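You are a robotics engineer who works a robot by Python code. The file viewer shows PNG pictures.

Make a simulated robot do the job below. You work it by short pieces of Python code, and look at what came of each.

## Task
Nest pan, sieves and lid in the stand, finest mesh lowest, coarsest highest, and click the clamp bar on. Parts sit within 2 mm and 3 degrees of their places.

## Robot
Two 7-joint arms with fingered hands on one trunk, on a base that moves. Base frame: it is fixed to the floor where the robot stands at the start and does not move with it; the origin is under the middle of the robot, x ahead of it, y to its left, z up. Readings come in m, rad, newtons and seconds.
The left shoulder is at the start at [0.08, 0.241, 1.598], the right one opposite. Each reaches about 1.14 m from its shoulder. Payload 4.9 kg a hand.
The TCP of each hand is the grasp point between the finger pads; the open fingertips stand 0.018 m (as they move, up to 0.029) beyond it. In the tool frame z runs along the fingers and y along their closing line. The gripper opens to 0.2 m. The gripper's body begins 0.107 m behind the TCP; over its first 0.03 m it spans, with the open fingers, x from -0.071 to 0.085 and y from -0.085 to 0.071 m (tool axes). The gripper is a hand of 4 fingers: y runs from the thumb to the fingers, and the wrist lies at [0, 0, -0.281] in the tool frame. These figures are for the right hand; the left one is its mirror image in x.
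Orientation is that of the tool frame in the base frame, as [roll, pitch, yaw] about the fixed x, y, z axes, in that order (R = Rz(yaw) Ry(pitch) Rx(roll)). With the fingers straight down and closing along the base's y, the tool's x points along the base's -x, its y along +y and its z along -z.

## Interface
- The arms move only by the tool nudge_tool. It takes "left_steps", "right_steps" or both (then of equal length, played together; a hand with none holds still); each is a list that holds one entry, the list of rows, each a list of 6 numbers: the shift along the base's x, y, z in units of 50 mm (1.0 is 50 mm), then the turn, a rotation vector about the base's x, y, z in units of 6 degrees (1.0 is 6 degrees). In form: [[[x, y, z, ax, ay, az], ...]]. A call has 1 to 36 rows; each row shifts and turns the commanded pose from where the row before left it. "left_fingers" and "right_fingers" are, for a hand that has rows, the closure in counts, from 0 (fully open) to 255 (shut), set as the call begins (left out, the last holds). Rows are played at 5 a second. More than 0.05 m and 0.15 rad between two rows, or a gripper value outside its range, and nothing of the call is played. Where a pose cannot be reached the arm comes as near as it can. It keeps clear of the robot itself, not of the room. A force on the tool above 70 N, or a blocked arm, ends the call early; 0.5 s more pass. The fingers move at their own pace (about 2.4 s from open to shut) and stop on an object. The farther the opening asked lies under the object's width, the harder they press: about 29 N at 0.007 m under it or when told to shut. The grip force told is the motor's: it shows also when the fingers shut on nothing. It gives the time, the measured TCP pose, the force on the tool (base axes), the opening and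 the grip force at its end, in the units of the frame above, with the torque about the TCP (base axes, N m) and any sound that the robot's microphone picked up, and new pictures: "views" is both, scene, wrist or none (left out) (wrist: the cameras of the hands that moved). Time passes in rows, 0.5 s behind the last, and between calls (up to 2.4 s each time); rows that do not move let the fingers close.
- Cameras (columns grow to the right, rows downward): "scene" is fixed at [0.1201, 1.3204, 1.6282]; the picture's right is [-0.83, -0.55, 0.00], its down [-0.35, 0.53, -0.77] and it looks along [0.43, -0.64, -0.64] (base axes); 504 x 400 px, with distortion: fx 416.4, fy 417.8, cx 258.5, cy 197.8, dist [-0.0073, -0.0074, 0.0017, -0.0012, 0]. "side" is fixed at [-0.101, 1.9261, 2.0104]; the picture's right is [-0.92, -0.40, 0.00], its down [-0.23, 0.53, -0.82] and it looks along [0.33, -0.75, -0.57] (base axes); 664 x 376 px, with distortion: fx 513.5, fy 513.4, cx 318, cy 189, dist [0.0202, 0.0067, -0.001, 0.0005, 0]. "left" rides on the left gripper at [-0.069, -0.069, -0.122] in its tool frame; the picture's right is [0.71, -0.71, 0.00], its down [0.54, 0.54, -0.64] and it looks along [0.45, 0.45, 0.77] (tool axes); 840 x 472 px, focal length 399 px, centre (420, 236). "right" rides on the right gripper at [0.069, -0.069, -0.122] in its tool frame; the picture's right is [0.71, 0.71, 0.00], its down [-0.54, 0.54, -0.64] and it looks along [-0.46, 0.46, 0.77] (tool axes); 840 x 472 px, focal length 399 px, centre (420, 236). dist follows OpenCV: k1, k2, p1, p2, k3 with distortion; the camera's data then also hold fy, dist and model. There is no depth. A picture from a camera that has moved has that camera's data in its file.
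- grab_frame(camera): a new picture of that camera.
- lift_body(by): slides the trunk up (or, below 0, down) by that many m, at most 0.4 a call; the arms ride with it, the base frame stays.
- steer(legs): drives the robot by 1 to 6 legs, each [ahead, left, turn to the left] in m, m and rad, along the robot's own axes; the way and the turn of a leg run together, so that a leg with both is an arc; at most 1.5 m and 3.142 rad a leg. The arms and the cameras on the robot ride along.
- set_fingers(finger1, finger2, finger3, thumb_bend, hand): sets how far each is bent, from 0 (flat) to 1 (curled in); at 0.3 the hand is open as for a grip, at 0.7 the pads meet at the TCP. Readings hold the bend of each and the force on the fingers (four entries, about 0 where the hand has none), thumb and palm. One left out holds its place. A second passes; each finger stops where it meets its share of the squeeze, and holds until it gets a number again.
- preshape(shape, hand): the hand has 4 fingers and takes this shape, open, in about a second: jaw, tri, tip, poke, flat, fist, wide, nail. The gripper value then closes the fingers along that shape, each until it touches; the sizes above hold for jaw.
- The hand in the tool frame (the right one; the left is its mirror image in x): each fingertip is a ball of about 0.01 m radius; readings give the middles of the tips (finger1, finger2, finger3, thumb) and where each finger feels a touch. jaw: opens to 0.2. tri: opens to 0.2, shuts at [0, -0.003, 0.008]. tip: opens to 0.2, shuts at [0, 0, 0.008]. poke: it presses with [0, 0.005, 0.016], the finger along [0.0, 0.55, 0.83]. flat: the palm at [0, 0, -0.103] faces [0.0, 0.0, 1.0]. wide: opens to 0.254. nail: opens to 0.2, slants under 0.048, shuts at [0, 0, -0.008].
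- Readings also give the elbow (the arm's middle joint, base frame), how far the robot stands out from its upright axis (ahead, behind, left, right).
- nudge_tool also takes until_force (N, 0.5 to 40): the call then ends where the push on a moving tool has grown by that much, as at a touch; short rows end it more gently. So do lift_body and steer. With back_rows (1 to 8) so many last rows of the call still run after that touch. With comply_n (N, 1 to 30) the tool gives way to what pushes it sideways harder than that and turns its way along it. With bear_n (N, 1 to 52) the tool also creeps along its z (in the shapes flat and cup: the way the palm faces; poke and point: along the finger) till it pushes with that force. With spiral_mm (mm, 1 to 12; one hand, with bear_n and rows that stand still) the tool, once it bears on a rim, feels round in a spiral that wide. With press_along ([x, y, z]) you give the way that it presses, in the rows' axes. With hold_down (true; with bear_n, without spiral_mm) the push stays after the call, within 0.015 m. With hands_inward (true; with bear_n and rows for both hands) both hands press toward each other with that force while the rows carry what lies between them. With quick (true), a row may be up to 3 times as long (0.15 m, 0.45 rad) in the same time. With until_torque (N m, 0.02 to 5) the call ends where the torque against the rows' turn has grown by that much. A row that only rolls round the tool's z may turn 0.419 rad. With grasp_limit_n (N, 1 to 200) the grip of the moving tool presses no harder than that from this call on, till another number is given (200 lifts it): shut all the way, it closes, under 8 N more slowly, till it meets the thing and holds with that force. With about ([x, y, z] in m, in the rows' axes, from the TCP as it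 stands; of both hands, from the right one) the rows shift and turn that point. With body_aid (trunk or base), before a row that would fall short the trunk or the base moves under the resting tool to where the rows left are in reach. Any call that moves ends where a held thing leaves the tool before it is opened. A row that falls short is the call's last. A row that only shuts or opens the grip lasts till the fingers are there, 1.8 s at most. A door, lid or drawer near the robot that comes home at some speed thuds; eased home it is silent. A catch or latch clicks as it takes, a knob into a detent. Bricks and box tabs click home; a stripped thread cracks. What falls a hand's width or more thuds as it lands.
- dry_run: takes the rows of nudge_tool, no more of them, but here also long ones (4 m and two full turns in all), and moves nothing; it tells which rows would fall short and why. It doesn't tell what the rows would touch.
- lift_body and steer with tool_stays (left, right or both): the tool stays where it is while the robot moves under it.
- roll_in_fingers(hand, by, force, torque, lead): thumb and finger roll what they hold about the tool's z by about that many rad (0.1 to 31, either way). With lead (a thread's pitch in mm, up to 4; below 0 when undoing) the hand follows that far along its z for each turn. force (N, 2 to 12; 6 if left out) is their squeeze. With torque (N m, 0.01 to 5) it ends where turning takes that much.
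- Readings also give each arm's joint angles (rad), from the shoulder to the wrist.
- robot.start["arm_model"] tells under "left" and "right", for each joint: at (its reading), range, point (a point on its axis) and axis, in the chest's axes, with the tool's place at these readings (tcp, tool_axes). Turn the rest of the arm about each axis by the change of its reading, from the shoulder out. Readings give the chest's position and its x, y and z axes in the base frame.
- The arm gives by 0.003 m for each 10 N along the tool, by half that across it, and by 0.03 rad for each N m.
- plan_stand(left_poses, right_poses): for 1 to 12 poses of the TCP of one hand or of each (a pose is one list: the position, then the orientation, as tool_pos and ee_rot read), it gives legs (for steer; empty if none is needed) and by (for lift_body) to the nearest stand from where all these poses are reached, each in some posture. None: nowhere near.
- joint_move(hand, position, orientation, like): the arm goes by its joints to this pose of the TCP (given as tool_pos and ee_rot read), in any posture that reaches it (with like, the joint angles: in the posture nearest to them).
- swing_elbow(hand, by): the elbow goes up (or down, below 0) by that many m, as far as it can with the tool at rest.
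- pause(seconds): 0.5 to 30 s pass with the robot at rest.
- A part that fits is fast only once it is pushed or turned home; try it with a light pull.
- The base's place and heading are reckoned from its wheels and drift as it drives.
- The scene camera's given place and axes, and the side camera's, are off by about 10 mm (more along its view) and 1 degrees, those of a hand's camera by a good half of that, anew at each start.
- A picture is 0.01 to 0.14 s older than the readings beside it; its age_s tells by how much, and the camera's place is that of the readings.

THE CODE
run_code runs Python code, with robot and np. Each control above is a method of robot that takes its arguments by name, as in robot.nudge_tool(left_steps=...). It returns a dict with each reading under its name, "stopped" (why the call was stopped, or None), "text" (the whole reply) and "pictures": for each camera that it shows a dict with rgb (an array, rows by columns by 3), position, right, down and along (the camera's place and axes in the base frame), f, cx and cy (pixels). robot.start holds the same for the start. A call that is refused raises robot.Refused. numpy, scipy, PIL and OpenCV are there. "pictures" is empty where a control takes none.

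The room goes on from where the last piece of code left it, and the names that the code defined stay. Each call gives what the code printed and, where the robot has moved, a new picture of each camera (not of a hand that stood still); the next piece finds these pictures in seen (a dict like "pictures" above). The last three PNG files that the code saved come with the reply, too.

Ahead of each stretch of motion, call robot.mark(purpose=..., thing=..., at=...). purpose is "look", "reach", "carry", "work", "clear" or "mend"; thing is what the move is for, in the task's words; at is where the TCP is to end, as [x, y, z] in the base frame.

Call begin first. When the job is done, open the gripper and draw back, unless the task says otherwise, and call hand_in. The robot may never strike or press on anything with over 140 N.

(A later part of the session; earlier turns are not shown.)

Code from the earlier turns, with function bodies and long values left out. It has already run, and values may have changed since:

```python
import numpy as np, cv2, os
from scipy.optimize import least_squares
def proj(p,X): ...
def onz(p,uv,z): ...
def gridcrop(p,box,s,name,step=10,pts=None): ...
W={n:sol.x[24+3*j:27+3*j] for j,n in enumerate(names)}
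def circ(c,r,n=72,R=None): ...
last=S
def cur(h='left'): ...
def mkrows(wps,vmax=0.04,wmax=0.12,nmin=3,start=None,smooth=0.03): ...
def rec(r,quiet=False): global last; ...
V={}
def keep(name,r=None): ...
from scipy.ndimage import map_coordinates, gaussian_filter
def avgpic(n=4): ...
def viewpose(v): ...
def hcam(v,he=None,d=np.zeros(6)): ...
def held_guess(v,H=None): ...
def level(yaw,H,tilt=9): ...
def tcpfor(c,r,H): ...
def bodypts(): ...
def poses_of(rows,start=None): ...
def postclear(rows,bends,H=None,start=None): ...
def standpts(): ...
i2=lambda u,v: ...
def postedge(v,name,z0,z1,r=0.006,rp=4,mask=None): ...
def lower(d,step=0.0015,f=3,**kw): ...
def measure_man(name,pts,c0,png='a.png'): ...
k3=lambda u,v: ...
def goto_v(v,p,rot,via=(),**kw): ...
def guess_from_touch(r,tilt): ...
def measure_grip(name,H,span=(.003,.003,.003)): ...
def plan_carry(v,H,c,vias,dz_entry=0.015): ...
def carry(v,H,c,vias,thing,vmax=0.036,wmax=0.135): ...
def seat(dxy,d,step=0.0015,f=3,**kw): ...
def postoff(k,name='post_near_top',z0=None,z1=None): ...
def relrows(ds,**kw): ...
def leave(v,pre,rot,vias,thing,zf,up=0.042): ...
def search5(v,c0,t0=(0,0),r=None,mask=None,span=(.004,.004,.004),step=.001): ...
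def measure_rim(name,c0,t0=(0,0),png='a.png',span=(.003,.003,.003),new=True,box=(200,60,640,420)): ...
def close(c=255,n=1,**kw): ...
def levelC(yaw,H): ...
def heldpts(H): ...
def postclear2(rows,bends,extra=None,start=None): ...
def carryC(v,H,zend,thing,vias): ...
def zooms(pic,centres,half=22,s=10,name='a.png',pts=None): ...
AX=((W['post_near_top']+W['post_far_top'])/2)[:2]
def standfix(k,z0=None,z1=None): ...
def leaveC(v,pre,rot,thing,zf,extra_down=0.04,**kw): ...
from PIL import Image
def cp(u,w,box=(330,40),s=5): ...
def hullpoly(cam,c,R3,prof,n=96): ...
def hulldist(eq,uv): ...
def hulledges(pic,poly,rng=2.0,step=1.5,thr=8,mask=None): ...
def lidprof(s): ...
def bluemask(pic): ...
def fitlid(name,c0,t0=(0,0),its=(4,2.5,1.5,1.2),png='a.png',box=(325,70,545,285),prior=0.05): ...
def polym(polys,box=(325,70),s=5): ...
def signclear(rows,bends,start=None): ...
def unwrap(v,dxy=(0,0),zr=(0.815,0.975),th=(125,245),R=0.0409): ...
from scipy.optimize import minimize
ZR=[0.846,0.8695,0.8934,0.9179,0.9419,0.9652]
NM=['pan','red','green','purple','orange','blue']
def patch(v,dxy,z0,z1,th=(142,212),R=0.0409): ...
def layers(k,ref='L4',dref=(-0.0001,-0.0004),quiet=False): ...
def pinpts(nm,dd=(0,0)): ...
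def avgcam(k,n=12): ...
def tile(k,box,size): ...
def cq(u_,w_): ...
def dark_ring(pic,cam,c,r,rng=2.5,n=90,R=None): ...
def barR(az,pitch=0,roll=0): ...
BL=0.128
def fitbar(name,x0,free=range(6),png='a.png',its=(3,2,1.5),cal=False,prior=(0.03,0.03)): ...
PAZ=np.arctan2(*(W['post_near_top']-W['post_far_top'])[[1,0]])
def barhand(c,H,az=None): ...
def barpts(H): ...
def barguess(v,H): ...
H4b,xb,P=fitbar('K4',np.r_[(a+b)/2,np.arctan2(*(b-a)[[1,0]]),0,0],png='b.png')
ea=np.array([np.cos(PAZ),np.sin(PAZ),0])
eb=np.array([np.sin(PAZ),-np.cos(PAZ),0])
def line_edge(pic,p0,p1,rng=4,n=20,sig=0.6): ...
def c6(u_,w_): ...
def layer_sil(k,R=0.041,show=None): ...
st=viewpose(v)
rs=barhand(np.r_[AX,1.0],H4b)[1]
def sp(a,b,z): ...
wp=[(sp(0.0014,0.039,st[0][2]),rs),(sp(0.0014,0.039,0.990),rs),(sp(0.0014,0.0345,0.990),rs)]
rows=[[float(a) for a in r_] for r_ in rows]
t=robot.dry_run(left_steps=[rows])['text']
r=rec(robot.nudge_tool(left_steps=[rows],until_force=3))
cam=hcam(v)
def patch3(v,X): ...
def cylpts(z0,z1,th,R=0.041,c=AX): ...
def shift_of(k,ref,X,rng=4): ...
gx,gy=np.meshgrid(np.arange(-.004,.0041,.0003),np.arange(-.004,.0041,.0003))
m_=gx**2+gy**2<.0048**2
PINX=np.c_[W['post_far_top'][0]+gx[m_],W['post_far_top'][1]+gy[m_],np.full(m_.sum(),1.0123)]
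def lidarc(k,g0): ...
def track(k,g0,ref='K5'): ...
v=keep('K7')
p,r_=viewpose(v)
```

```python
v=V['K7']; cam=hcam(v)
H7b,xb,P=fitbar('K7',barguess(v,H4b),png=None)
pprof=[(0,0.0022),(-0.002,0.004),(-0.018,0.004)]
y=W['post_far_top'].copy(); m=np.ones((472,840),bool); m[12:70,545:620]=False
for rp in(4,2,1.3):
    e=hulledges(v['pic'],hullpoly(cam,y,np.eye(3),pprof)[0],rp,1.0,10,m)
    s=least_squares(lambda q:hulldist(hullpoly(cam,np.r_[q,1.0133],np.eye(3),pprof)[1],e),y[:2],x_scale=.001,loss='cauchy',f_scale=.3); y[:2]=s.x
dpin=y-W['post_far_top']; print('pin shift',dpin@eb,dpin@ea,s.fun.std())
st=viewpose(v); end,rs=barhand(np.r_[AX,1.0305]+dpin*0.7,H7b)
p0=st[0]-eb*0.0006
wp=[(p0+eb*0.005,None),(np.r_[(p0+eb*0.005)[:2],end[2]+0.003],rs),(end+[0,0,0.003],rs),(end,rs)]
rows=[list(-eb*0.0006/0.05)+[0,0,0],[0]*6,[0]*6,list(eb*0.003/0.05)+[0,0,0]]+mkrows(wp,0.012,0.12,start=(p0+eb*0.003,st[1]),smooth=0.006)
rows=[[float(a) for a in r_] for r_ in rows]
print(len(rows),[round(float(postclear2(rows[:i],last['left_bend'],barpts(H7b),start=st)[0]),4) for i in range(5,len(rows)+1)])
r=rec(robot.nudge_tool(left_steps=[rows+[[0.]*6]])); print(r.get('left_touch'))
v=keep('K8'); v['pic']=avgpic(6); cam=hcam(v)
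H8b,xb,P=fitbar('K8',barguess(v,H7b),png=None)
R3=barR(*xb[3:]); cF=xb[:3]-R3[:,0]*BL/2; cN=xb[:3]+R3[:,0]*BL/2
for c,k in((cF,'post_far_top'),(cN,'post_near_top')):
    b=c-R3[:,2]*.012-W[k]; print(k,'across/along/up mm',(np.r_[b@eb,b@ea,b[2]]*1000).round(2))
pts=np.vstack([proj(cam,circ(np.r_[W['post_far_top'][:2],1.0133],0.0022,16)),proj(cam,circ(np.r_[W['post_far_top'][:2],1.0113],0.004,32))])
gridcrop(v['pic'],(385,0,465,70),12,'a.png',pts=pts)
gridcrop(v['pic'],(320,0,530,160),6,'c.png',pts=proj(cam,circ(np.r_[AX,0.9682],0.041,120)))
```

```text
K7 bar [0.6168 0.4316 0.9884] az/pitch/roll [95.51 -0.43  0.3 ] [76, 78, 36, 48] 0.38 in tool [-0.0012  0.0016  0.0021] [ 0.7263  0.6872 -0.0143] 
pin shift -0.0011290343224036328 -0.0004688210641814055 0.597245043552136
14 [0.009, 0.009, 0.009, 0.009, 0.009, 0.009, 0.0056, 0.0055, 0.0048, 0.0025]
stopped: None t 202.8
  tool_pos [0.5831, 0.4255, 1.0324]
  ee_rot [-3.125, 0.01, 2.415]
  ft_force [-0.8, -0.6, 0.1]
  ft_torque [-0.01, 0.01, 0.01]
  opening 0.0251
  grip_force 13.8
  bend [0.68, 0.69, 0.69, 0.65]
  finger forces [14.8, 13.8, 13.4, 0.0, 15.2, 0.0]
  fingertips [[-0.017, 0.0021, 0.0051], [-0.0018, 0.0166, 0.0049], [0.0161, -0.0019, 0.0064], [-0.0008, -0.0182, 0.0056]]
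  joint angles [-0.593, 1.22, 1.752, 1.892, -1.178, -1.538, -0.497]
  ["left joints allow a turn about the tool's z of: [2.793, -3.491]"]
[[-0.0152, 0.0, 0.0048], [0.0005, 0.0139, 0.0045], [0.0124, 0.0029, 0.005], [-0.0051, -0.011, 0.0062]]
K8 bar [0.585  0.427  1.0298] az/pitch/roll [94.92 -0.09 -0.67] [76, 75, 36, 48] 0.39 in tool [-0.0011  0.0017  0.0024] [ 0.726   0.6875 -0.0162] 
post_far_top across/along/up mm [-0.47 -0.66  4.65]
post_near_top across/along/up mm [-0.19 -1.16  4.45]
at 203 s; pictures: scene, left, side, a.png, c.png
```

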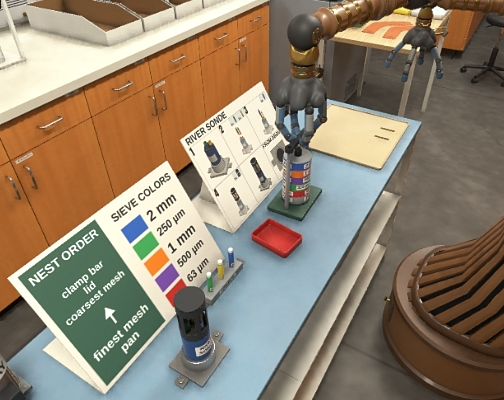

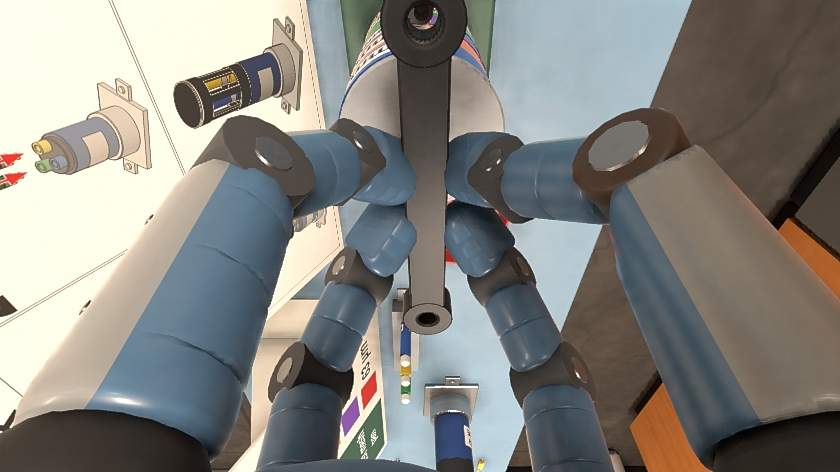

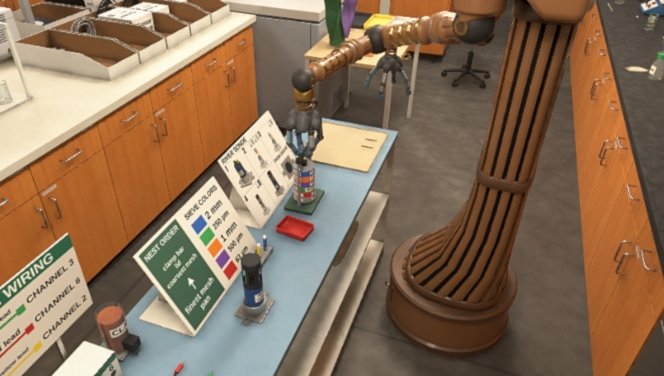

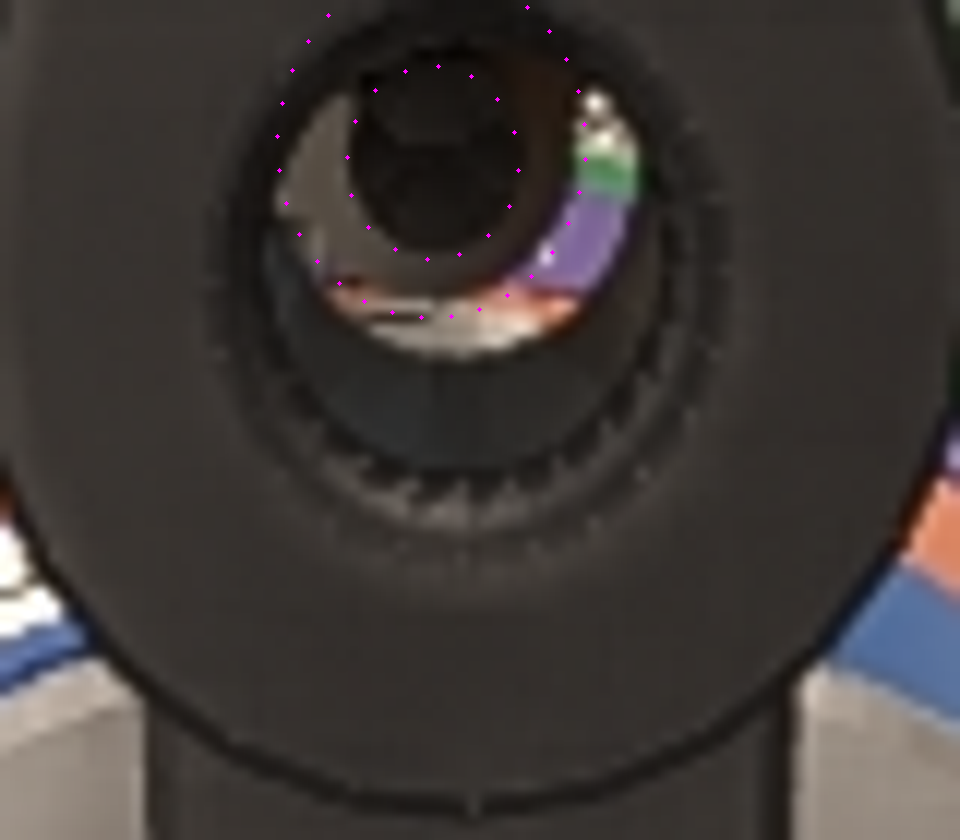

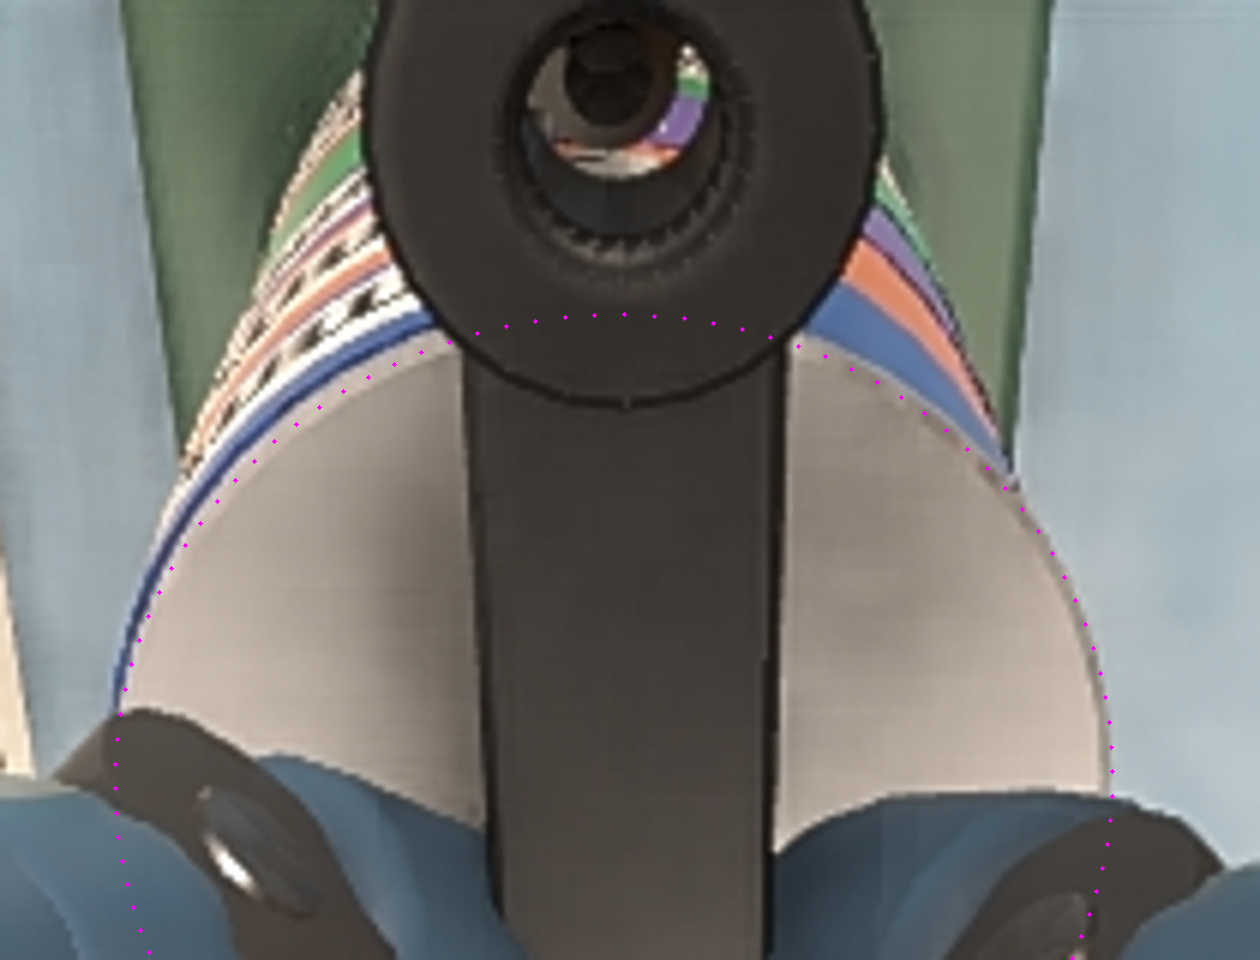

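```python
def baseline(k,zs=(0.806,),la=((124,20),(172,400)),lb=((1050,20),(1012,400))):
    v=V[k]; cam=hcam(v); eL=line_edge(v['pic'],c6(*la[0]),c6(*la[1]),3); eR=line_edge(v['pic'],c6(*lb[0]),c6(*lb[1]),3)
    for z in zs:
        L=np.array([onz(cam,e,z) for e in eL])-np.r_[AX,0]; R_=np.array([onz(cam,e,z) for e in eR])-np.r_[AX,0]
        print('base edges',np.polyfit(L@ea,L@eb,1).round(4),np.polyfit(R_@ea,R_@eb,1).round(4))
baseline('K8')
robot.mark(purpose="work",thing="clamp bar",at=[0.5845,0.427,1.003])
dxy=(0.0005*eb+0.0005*ea)[:2]
rows=[[dxy[0]/0.05,dxy[1]/0.05,-0.001/0.05,0,0,0]]+[[0,0,-0.0015/0.05,0,0,0]]*5+[[0,0,-0.0025/0.05,0,0,0]]*6+[[0,0,-0.0015/0.05,0,0,0]]*6
r=rec(robot.nudge_tool(left_steps=[[[float(a) for a in q] for q in rows]],until_force=6)); print(r['text'])
v=keep('K9'); v['pic']=avgpic(4)
H9b,xb,P=fitbar('K9',barguess(v,H8b),png='a.png')
```

```text
base edges [0.0029 0.0589] [ 0.0009 -0.0587]
stopped: stopped in row 17 (left hand): the force on the tool changed by as much as was asked; the commanded pose now lies on the row's line, as far along as the tool got t 206.8
  tool_pos [0.5835, 0.4275, 1.0068]
  ee_rot [-3.125, 0.01, 2.415]
  ft_force [0.7, -2.2, 1.9]
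  ft_torque [0.0, -0.02, -0.02]
  opening 0.0257
  grip_force 14.1
  bend [0.68, 0.69, 0.69, 0.65]
  finger forces [14.9, 14.0, 14.1, 0.0, 14.9, 0.0]
  fingertips [[-0.017, 0.0021, 0.0051], [-0.0018, 0.0158, 0.0053], [0.0161, -0.0019, 0.0064], [0.0003, -0.0179, 0.0062]]
  joint angles [-0.588, 1.192, 1.785, 1.855, -1.141, -1.504, -0.483]
  ["left joints allow a turn about the tool's z of: [2.967, -3.491]", 'heard: snap', "stopped in row 17 (left hand): the force on the tool changed by as much as was asked; the commanded pose now lies on the row's line, as far along as the tool got"]
time_s: 206.8
left_tool_pos: [0.5835, 0.4275, 1.0068]
left_ee_rot: [-3.125, 0.01, 2.415]
left_ft_force: [0.7, -2.2, 1.9]
left_ft_torque: [0.0, -0.02, -0.02]
left_opening: 0.0257
left_grip_force: 14.1
left_shape: jaw
left_bend: [0.68, 0.69, 0.69, 0.65]
left_finger forces: [14.9, 14.0, 14.1, 0.0, 14.9, 0.0]
left_fingertips: [[-0.017, 0.0021, 0.0051], [-0.0018, 0.0158, 0.0053], [0.0161, -0.0019, 0.0064], [0.0003, -0.0179, 0.0062]]
left_touch: [[-0.015, -0.0003, 0.0057], [-0.0004, 0.0138, 0.0047], [0.0121, 0.0029, 0.0055], [-0.0049, -0.0129, 0.005]]
left_joint angles: [-0.588, 1.192, 1.785, 1.855, -1.141, -1.504, -0.483]
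left_elbow: [0.4448, 0.0467, 1.3404]
right_tool_pos: [0.531, -0.4777, 0.9305]
right_ee_rot: [3.139, -0.002, -3.141]
right_ft_force: [-0.3, 0.4, -0.3]
right_ft_torque: [-0.01, 0.01, 0.01]
right_opening: 0.1999
right_grip_force: 0.1
right_shape: jaw
right_bend: [0.3, 0.3, 0.3, 0.3]
right_finger forces: [0.0, 0.1, 0.1, 0.0, 0.0, 0.1]
right_fingertips: [[0.109, 0.0, 0.0079], [0.0004, 0.1087, 0.0087], [-0.1095, -0.0007, 0.0076], [0.0007, -0.1101, 0.0081]]
right_joint angles: [1.553, 0.902, -1.763, 1.84, 0.878, -1.59, -1.223]
right_elbow: [0.1271, -0.5873, 1.2305]
left joints allow a turn about the tool's z of: [2.967, -3.491]
trunk travel left (down, up): [-0.533, 0.307]
robot x, y, heading: [0.0015, -0.0054, 0.002]
stands out: [0.657, 0.3, 0.502, 0.678]
chest position: [0.0065, -0.0028, 1.5146]
chest axes: [[1.0, -0.0001, -0.0037], [0.0001, 1.0, 0.002], [0.0037, -0.002, 1.0]]
heard: snap
stopped in row 17 (left hand): the force on the tool changed by as much as was asked; the commanded pose now lies on the row's line, as far along as the tool got
K9 bar [0.5857 0.4283 1.0038] az/pitch/roll [94.92  0.27 -0.26] [76, 74, 40, 39] 0.41 in tool [-0.0011  0.0015  0.0023] [ 0.7254  0.6879 -0.0232]
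at 207 s; pictures: scene, left, side, a.png
```

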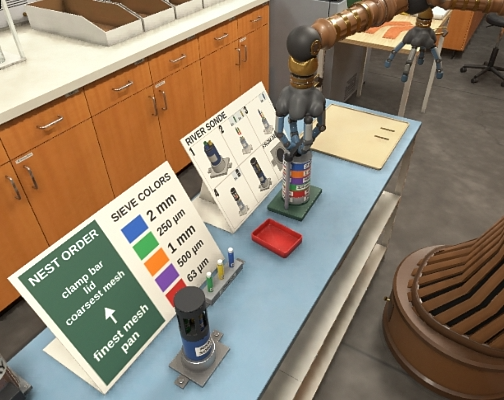

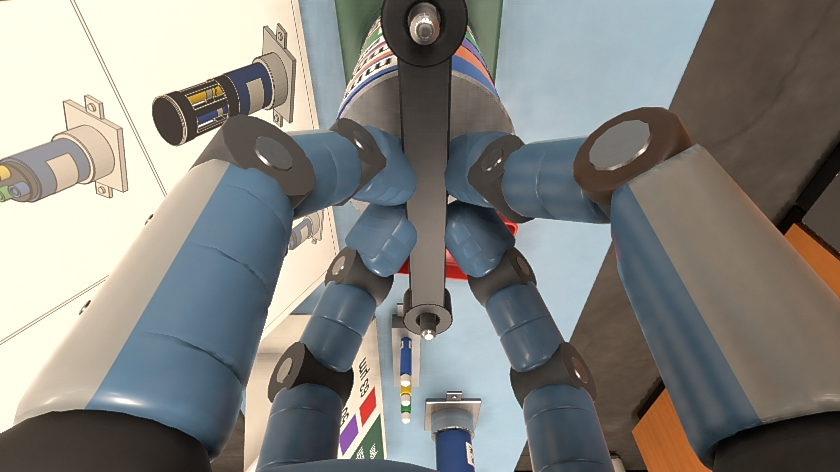

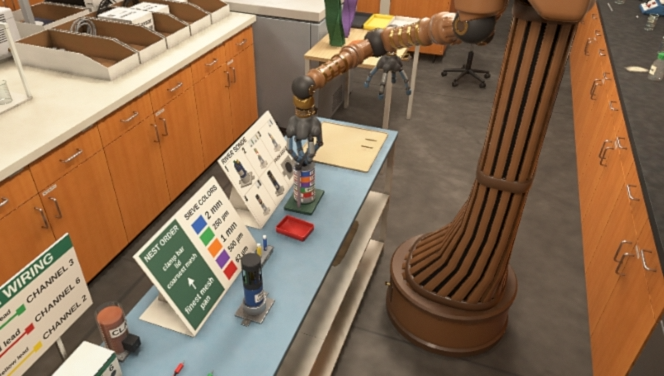

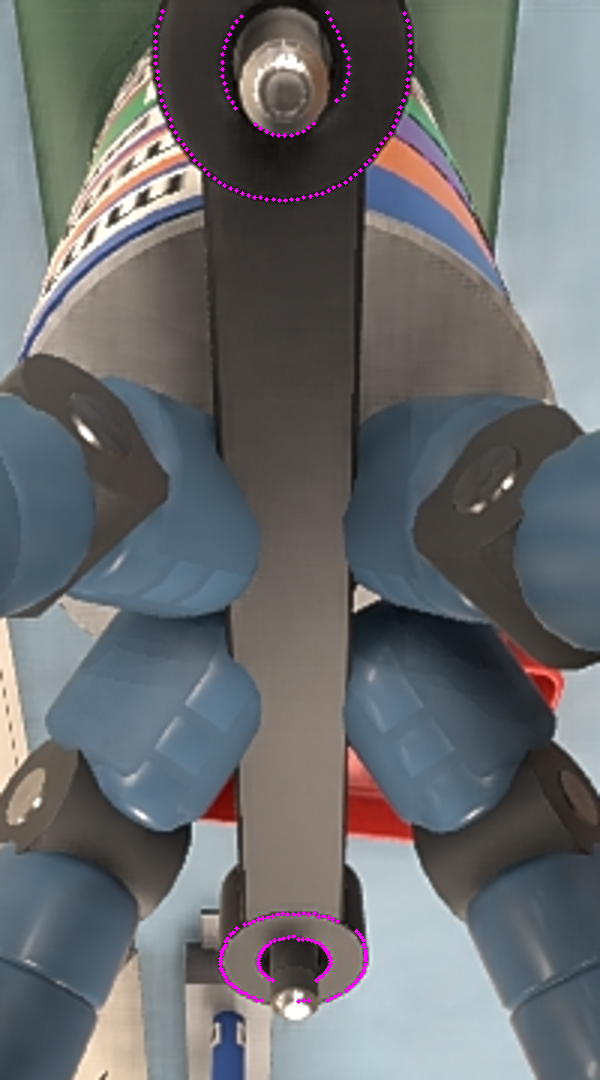

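```python
r=relrows([(0,0,-0.0008)]*10,until_force=14); print([l for l in r['text'].split('\n') if 'heard' in l])
v=keep('K10'); v['pic']=avgpic(4)
H10b,xb,P=fitbar('K10',barguess(v,H9b),png=None)
a=np.array(Image.fromarray(V['K9']['pic']['rgb']).crop((330,0,530,360)).resize((600,1080),Image.BICUBIC)); b=np.array(Image.fromarray(v['pic']['rgb']).crop((330,0,530,360)).resize((600,1080),Image.BICUBIC))
Image.fromarray(np.hstack([a,b])).save('a.png')
```

```text
stopped: stopped in row 10 (left hand): the force on the tool changed by as much as was asked; the commanded pose now lies on the row's line, as far along as the tool got t 209.2
  tool_pos [0.5835, 0.4275, 1.0066]
  ee_rot [-3.125, 0.01, 2.415]
  ft_force [1.3, -2.0, 3.6]
  ft_torque [0.0, -0.04, -0.02]
  opening 0.0262
  grip_force 13.9
  bend [0.68, 0.69, 0.69, 0.65]
  finger forces [15.2, 14.5, 14.3, 0.0, 14.7, 0.1]
  fingertips [[-0.017, 0.0021, 0.0051], [-0.0018, 0.0158, 0.0053], [0.0161, -0.0019, 0.0064], [-0.0003, -0.0167, 0.0051]]
  joint angles [-0.588, 1.189, 1.785, 1.855, -1.14, -1.506, -0.483]
  ["left joints allow a turn about the tool's z of: [2.967, -3.491]", "stopped in row 10 (left hand): the force on the tool changed by as much as was asked; the commanded pose now lies on the row's line, as far along as the tool got"]
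  touch [[-0.0154, 0.0, 0.0053], [-0.0002, 0.0137, 0.0053], [0.0117, 0.003, 0.0044], [-0.005, -0.0126, 0.0051]]
[]
K10 bar [0.5856 0.4283 1.0038] az/pitch/roll [94.92  0.25 -0.23] [76, 75, 41, 39] 0.4 in tool [-0.0011  0.0014  0.0021] [ 0.7254  0.688  -0.0228]
at 209 s; pictures: scene, side, a.png
```

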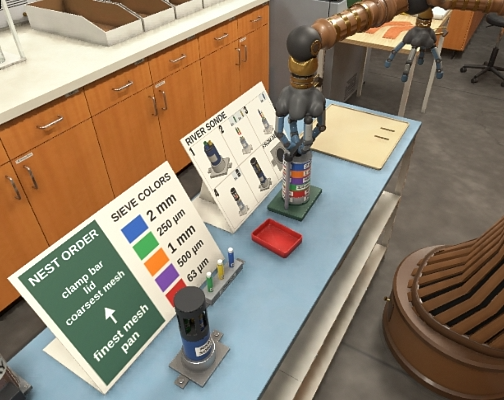

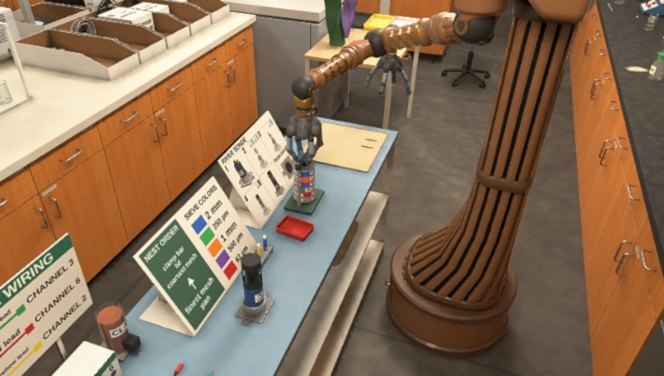

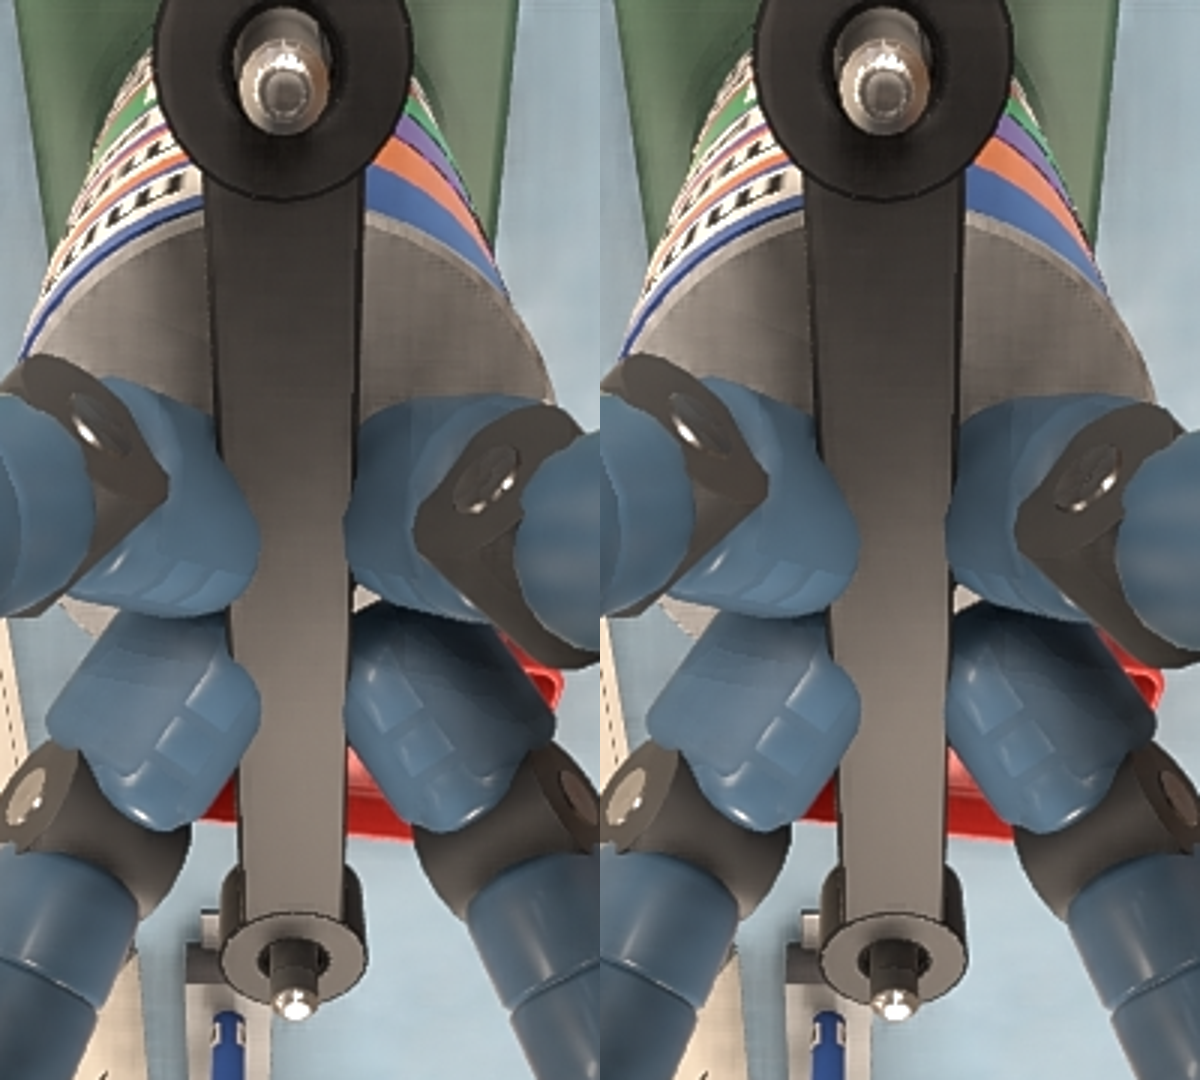

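```python
r=relrows([(0,0,0.0005)]*10,until_force=7); print([l for l in r['text'].split('\n') if 'heard' in l])
v=keep('K11'); v['pic']=avgpic(4)
H11b,xb,P=fitbar('K11',barguess(v,H10b),png=None)
a=np.array(Image.fromarray(V['K10']['pic']['rgb']).crop((330,0,530,360)).resize((600,1080),Image.BICUBIC)); b=np.array(Image.fromarray(v['pic']['rgb']).crop((330,0,530,360)).resize((600,1080),Image.BICUBIC))
Image.fromarray(np.hstack([a,b])).save('a.png')
```

```text
stopped: stopped in row 8 (left hand): the force on the tool changed by as much as was asked; the commanded pose now lies on the row's line, as far along as the tool got t 211.4
  tool_pos [0.5836, 0.4275, 1.007]
  ee_rot [-3.125, 0.01, 2.415]
  ft_force [-0.9, -2.9, -1.9]
  ft_torque [0.01, 0.03, -0.01]
  opening 0.0255
  grip_force 14.4
  bend [0.68, 0.69, 0.69, 0.65]
  finger forces [13.9, 13.6, 13.7, 0.1, 15.0, 0.1]
  fingertips [[-0.017, 0.0021, 0.0051], [-0.0018, 0.0158, 0.0053], [0.0169, -0.0023, 0.0055], [-0.0005, -0.0176, 0.0052]]
  joint angles [-0.59, 1.189, 1.784, 1.857, -1.14, -1.51, -0.482]
  ["left joints allow a turn about the tool's z of: [2.967, -3.491]", "stopped in row 8 (left hand): the force on the tool changed by as much as was asked; the commanded pose now lies on the row's line, as far along as the tool got"]
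  touch [[-0.0147, -0.0001, 0.0052], [-0.0003, 0.0136, 0.0047], [0.0118, 0.0028, 0.0052], [-0.0045, -0.0127, 0.0056]]
[]
K11 bar [0.5857 0.4283 1.0037] az/pitch/roll [94.96  0.26 -0.5 ] [76, 76, 41, 40] 0.43 in tool [-0.001   0.0014  0.0025] [ 0.7259  0.6874 -0.0231]
at 211 s; pictures: scene, side, a.png
```

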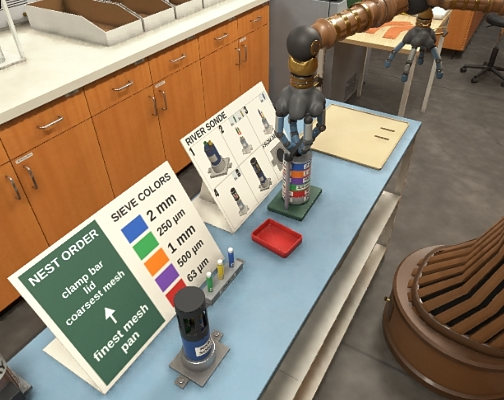

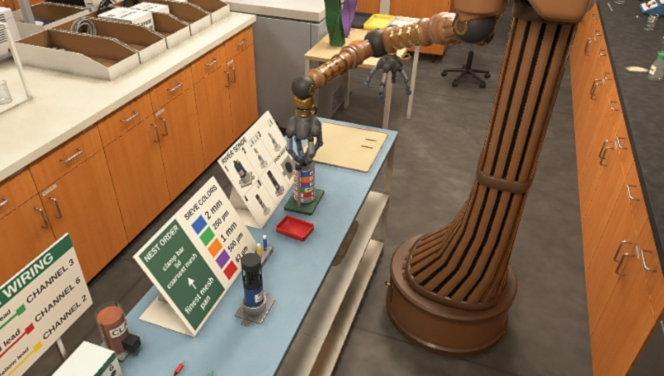

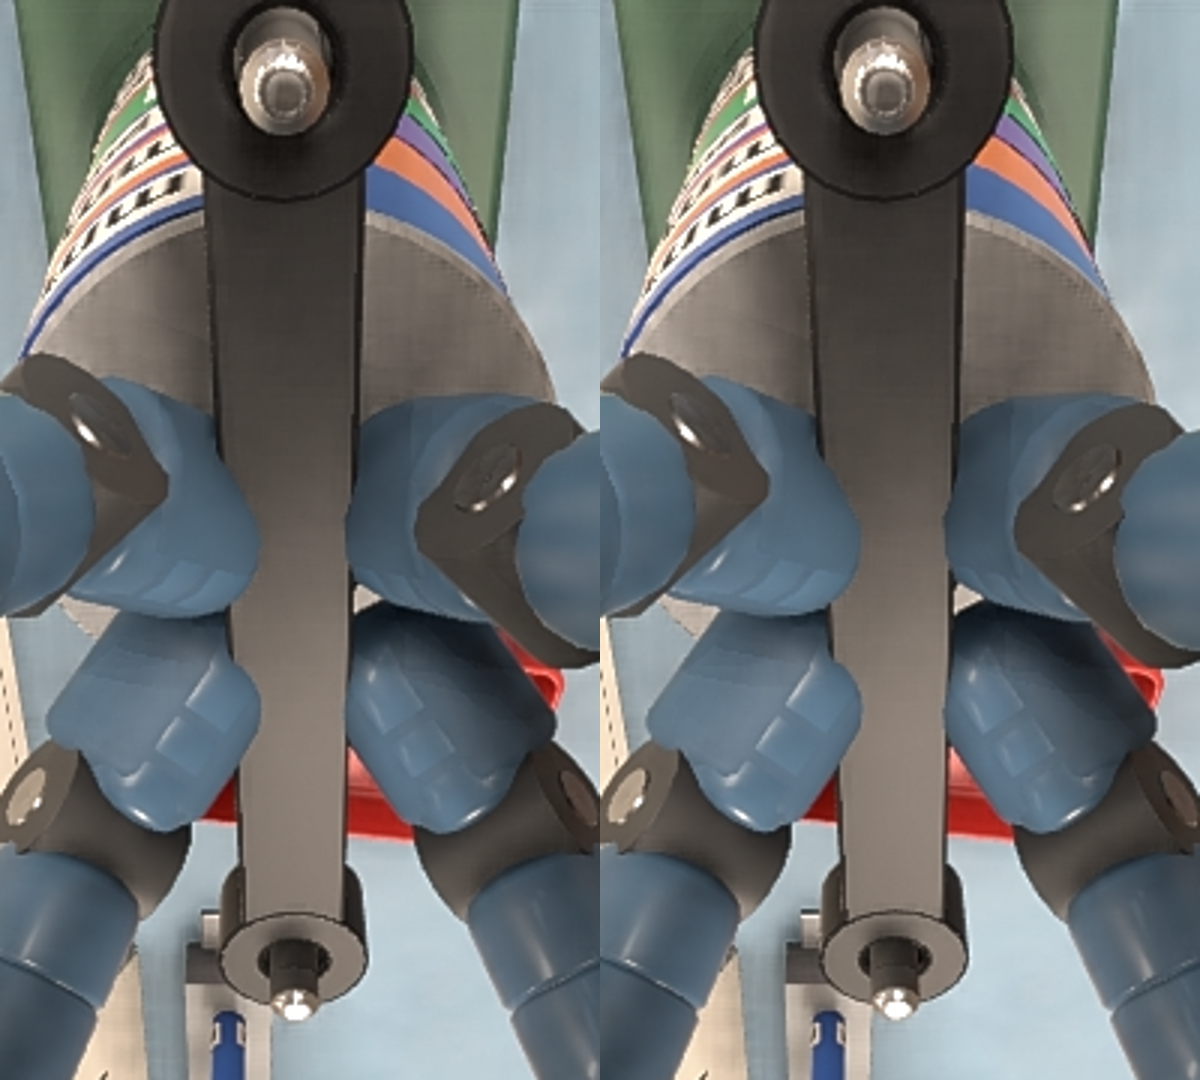

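```python
robot.mark(purpose="clear",thing="clamp bar",at=[0.5836,0.4275,1.06])
r=relrows([(0,0,0),(0,0,0),(0,0,0.004),(0,0,0.012),(0,0,0.018),(0,0,0.014),(0,0,0.006)],left_fingers=150); print([l for l in r['text'].split('\n') if 'heard' in l])
v=keep('K12'); v['pic']=avgpic(8); cam=hcam(v); print(viewpose(v)[0])
gridcrop(v['pic'],(310,0,550,290),4,'a.png',pts=proj(cam,circ(np.r_[AX,0.9682],0.041,120)))
q=avgcam('scene',10); gridcrop(q,(265,130,330,222),11,'b.png')
```

```text
stopped: None t 215.0
  tool_pos [0.5829, 0.4275, 1.0601]
  ee_rot [-3.125, 0.01, 2.415]
  ft_force [0.5, 1.4, -0.3]
  ft_torque [0.03, 0.03, 0.0]
  opening 0.0817
  grip_force 0.1
  bend [0.54, 0.54, 0.54, 0.54]
  finger forces [0.0, 0.1, 0.1, 0.0, 0.1, 0.0]
  fingertips [[-0.0511, 0.0005, 0.0081], [0.0003, 0.0509, 0.0082], [0.0502, -0.0009, 0.0083], [-0.0007, -0.0513, 0.0086]]
  joint angles [-0.592, 1.232, 1.709, 1.915, -1.203, -1.581, -0.504]
  ["left joints allow a turn about the tool's z of: [2.793, -3.491]"]
  touch None
[]
[0.5828 0.4275 1.0599]
at 215 s; pictures: scene, left, side, a.png, b.png
```

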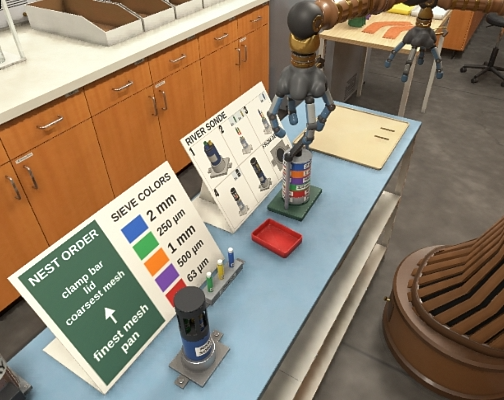

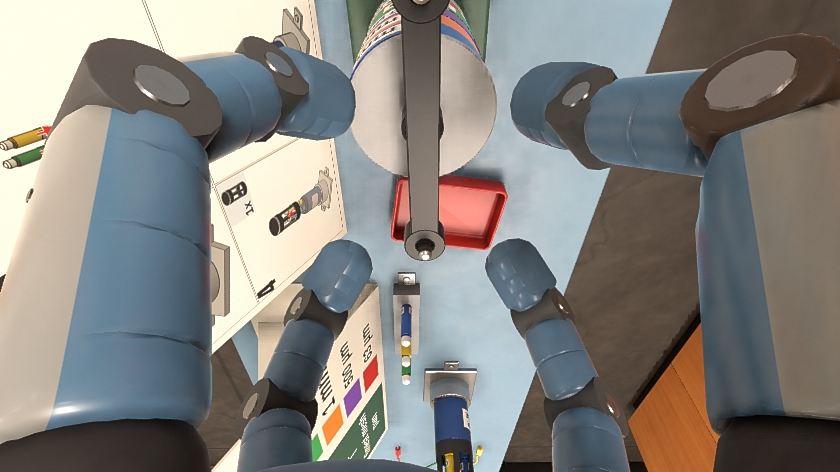

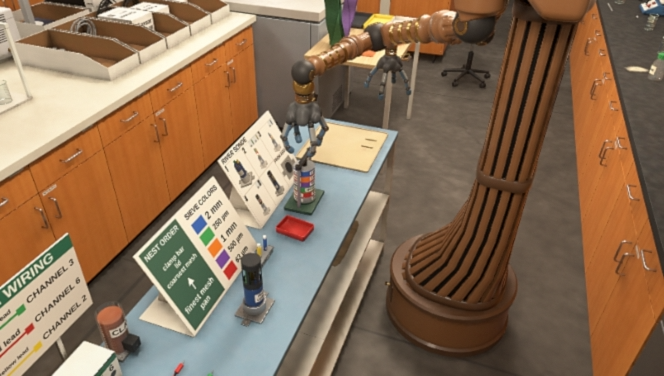

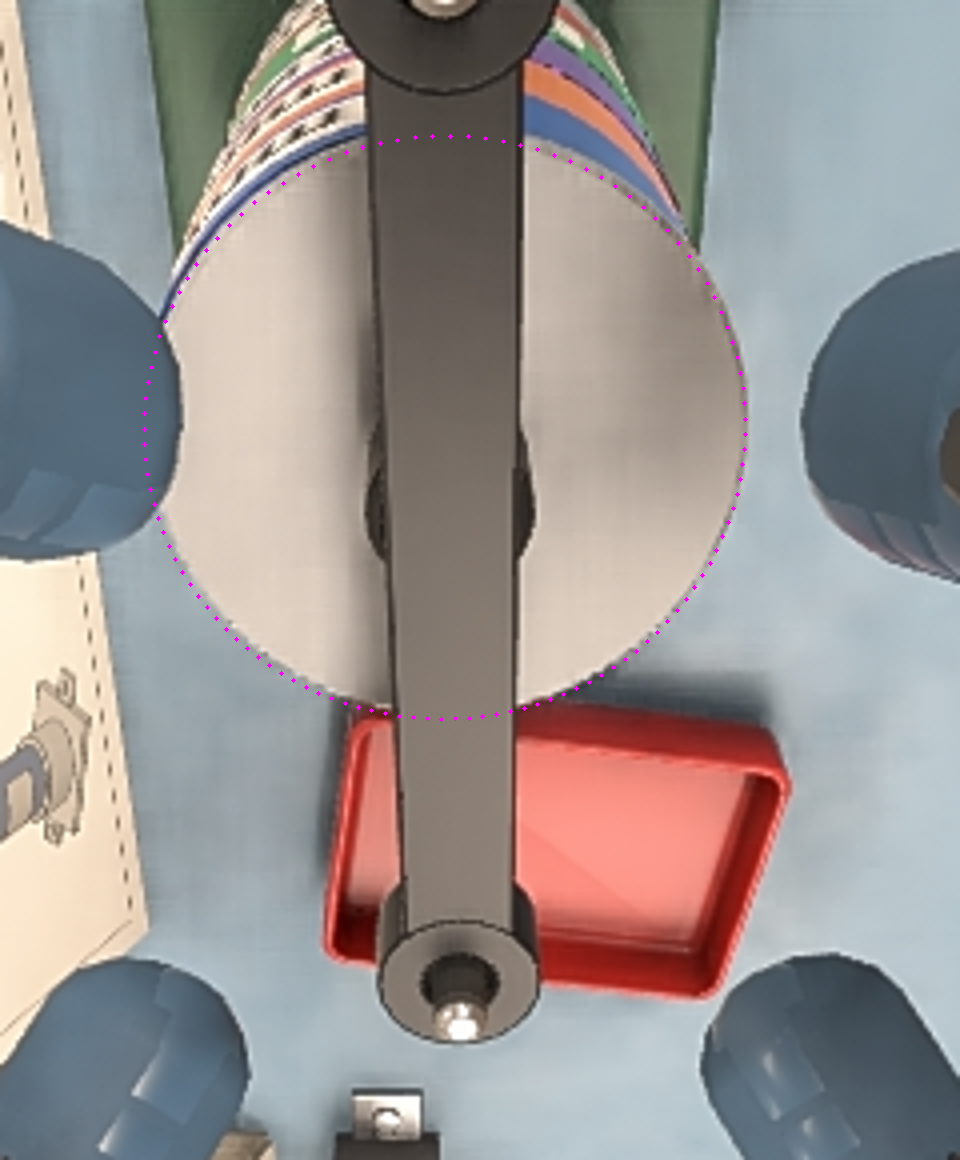

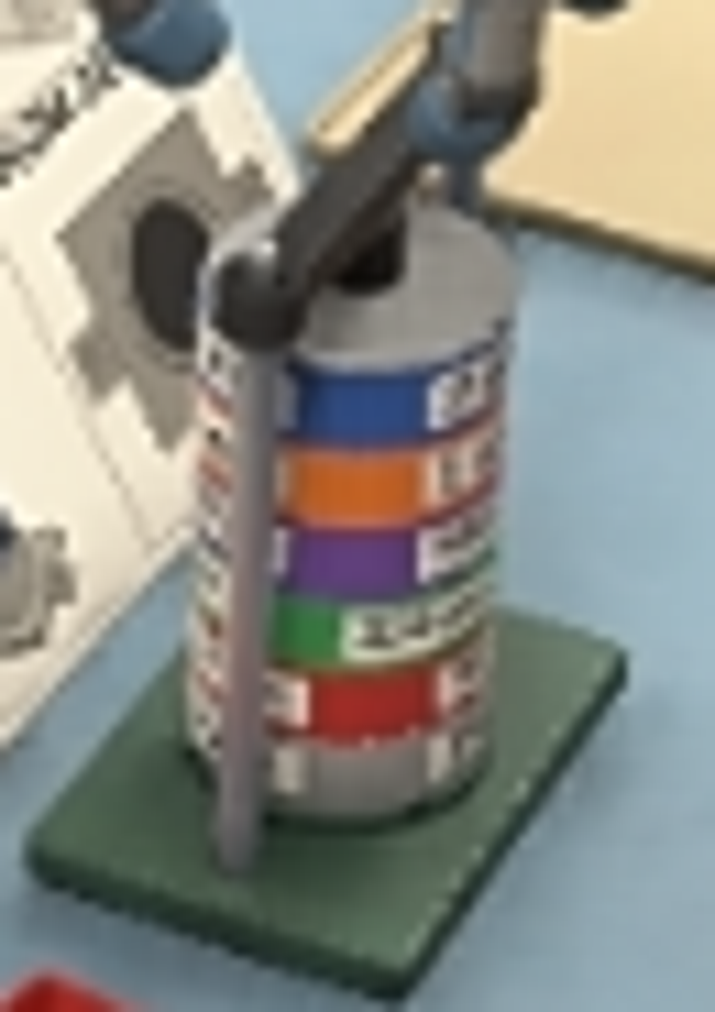

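```python
v=V['K12']; cam=hcam(v)
def c4(u_,w_): return [310+u_/4,w_/4]
eL=line_edge(v['pic'],c4(146,15),c4(172,240),3); eR=line_edge(v['pic'],c4(720,15),c4(703,230),3)
L=np.array([onz(cam,e,0.806) for e in eL])-np.r_[AX,0]; R_=np.array([onz(cam,e,0.806) for e in eR])-np.r_[AX,0]; print('base mid across mm',((L@eb).mean()+(R_@eb).mean())*500)
m=np.zeros((472,840),bool); m[:,398:445]=True; m[72:133,:360]=True
prof=[(0,0.040),(-0.001,0.041),(-0.004,0.041)]; y=np.r_[0,-0.0005,0.9692]
for rp in(2,1.4,1.2):
    e=hulledges(v['pic'],hullpoly(cam,sp(y[1],y[0],y[2]),np.eye(3),prof)[0],rp,1.0,10,m)
    s=least_squares(lambda q:np.r_[hulldist(hullpoly(cam,sp(q[1],q[0],q[2]),np.eye(3),prof)[1],e),(q[2]-0.9692)/0.0003],y,x_scale=.001,loss='cauchy',f_scale=.3); y=s.x
print('lid across/along/z',(y*1000).round(2),s.fun.std().round(2))
Hf,xb,P=fitbar('K12',np.r_[AX,1.0035,PAZ,0,0],png=None); print('bar across/along',((xb[:3]-np.r_[AX,0])@eb*1000).round(2),((xb[:3]-np.r_[AX,0])@ea*1000).round(2))
P_=layer_sil('K12')
gridcrop(v['pic'],(335,0,510,100),8,'a.png',pts=P_)
# shoulder height from the close view of the bare pin
v7=V['K7']; c7=hcam(v7); pc_=W['post_far_top'][:2]+dpin[:2]
pts=np.vstack([proj(c7,circ(np.r_[pc_,z],0.004,40)) for z in(0.9893,0.9918)]+[proj(c7,circ(np.r_[pc_,1.0133],0.0022,20))])
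gridcrop(v7['pic'],(510,0,600,65),12,'b.png',pts=pts)
```

```text
base mid across mm -0.40679457825477244
lid across/along/z [ -0.55  -0.43 968.26] 0.41
K12 bar [0.5848 0.4276 1.0034] az/pitch/roll [94.93  0.73 -0.31] [44, 84, 1, 42] 0.25 in tool [-0.001   0.0024  0.0565] [ 0.7259  0.6871 -0.0296] 
bar across/along -0.54 -0.32
pan left 0.85 right 0.85 -> across mm 0.0
red left 0.75 right 1.1 -> across mm -0.2
green left 0.8 right 0.3 -> across mm 0.28
purple left 1.0 right 0.75 -> across mm 0.14
orange left 3.25 right 3.6 -> across mm -0.2
blue left 0.75 right 0.4 -> across mm 0.2
at 215 s; pictures: a.png, b.png
```

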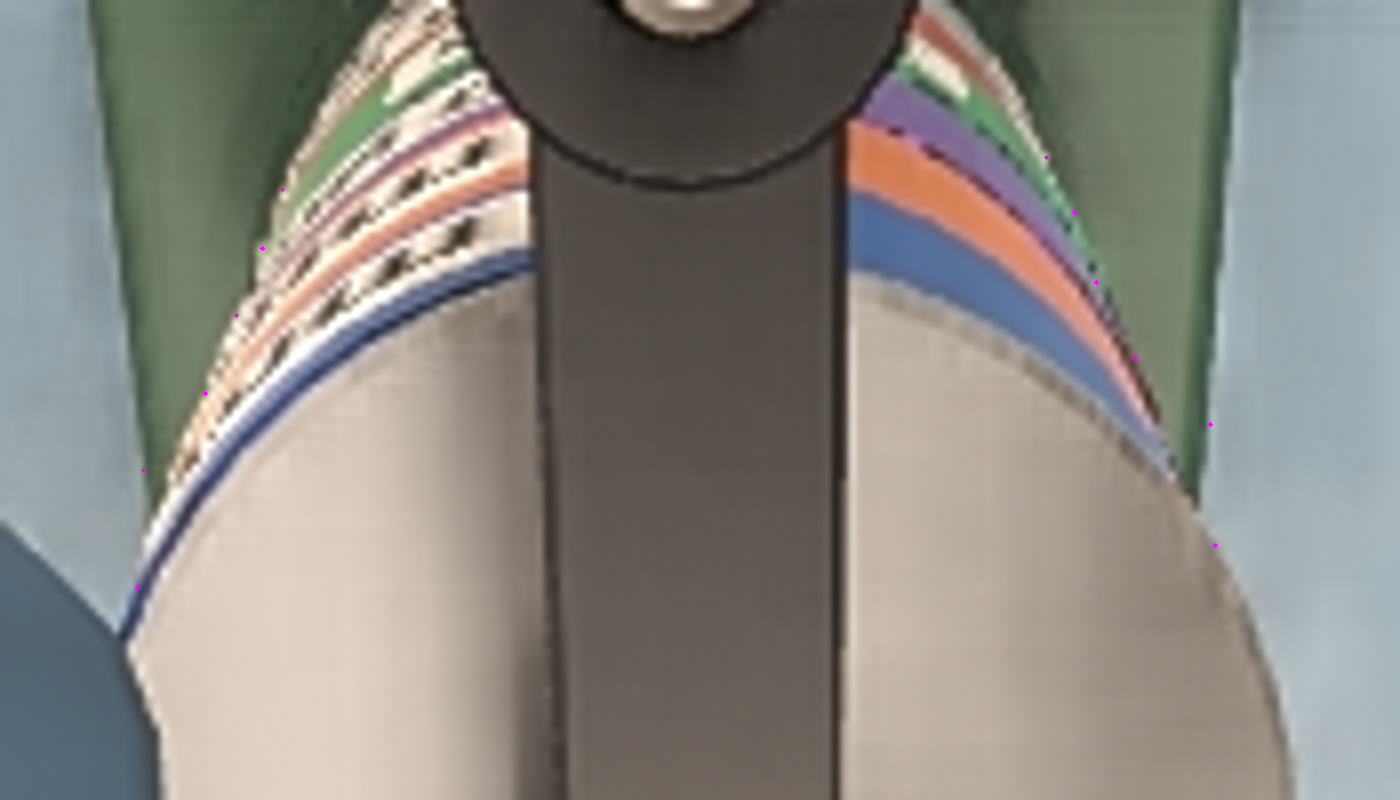

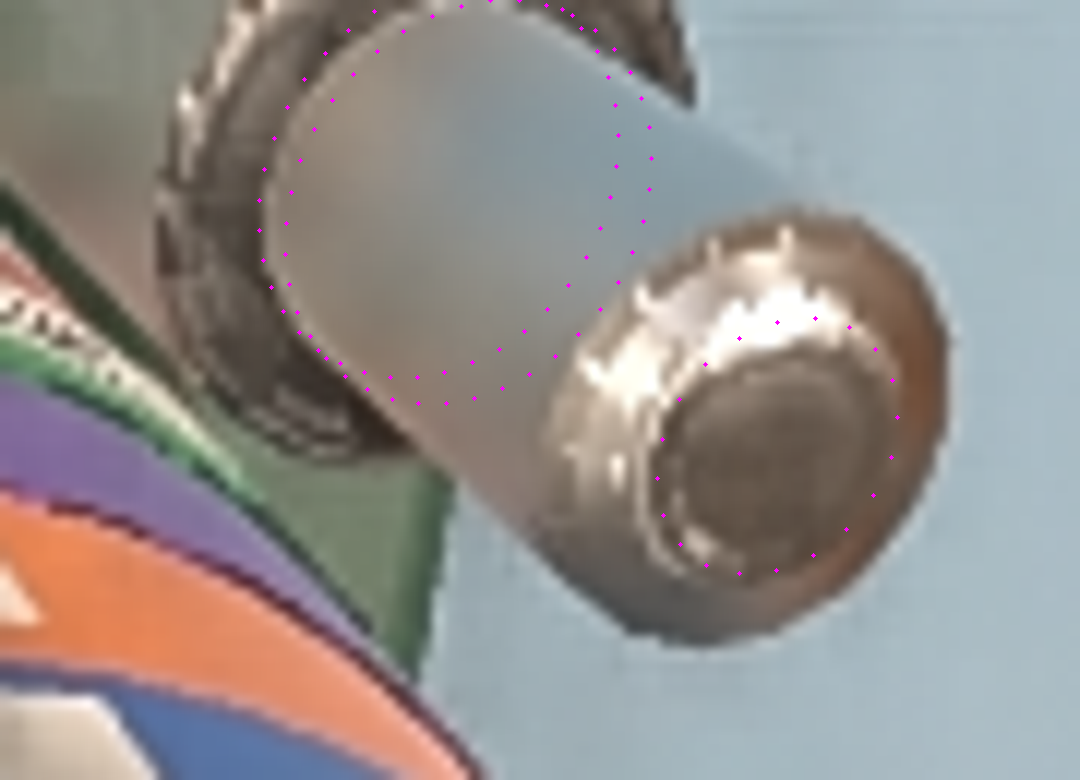

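```python
p,r0=cur(); end=np.array([0.42,0.44,1.08])
rows=mkrows([(p+[-0.02,0,0.015],None),(end,None)],0.035,0.12)
t=robot.dry_run(left_steps=[rows])['text']; print(t)
assert 'every row is in reach' in t
robot.mark(purpose="clear",thing="sieve stand",at=[float(a) for a in end])
r=rec(robot.nudge_tool(left_steps=[rows],left_fingers=0)); print([l for l in r['text'].split('\n') if 'heard' in l])
q=avgcam('scene',8); gridcrop(q,(255,125,340,228),10,'b.png')
s0p=robot.start['pictures']['scene']['rgb']
Image.fromarray(np.hstack([s0p,q['rgb']])).resize((1512,600),Image.BICUBIC).save('a.png')
```

```text
every row is in reach
left fingertips at the last pose, as now bent (base frame): [[0.458, 0.405, 1.073], [0.454, 0.477, 1.072], [0.382, 0.472, 1.072], [0.386, 0.401, 1.073]]
stopped: None t 216.8
  tool_pos [0.4198, 0.44, 1.0803]
  ee_rot [-3.127, 0.01, 2.415]
  ft_force [-0.4, -0.6, 0.3]
  ft_torque [-0.01, -0.02, 0.01]
  opening 0.1992
  grip_force 0.1
  bend [0.3, 0.3, 0.3, 0.3]
  finger forces [0.0, 0.0, 0.1, 0.1, 0.1, 0.1]
  fingertips [[-0.11, 0.0004, 0.0083], [0.0003, 0.1094, 0.0076], [0.1101, 0.0002, 0.0085], [0.001, -0.1102, 0.0083]]
  joint angles [-0.625, 1.185, 1.803, 2.311, -1.136, -1.686, -0.867]
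  ["left joints allow a turn about the tool's z of: [2.269, -4.014]"]
[]
at 217 s; pictures: scene, left, side, b.png, a.png
```

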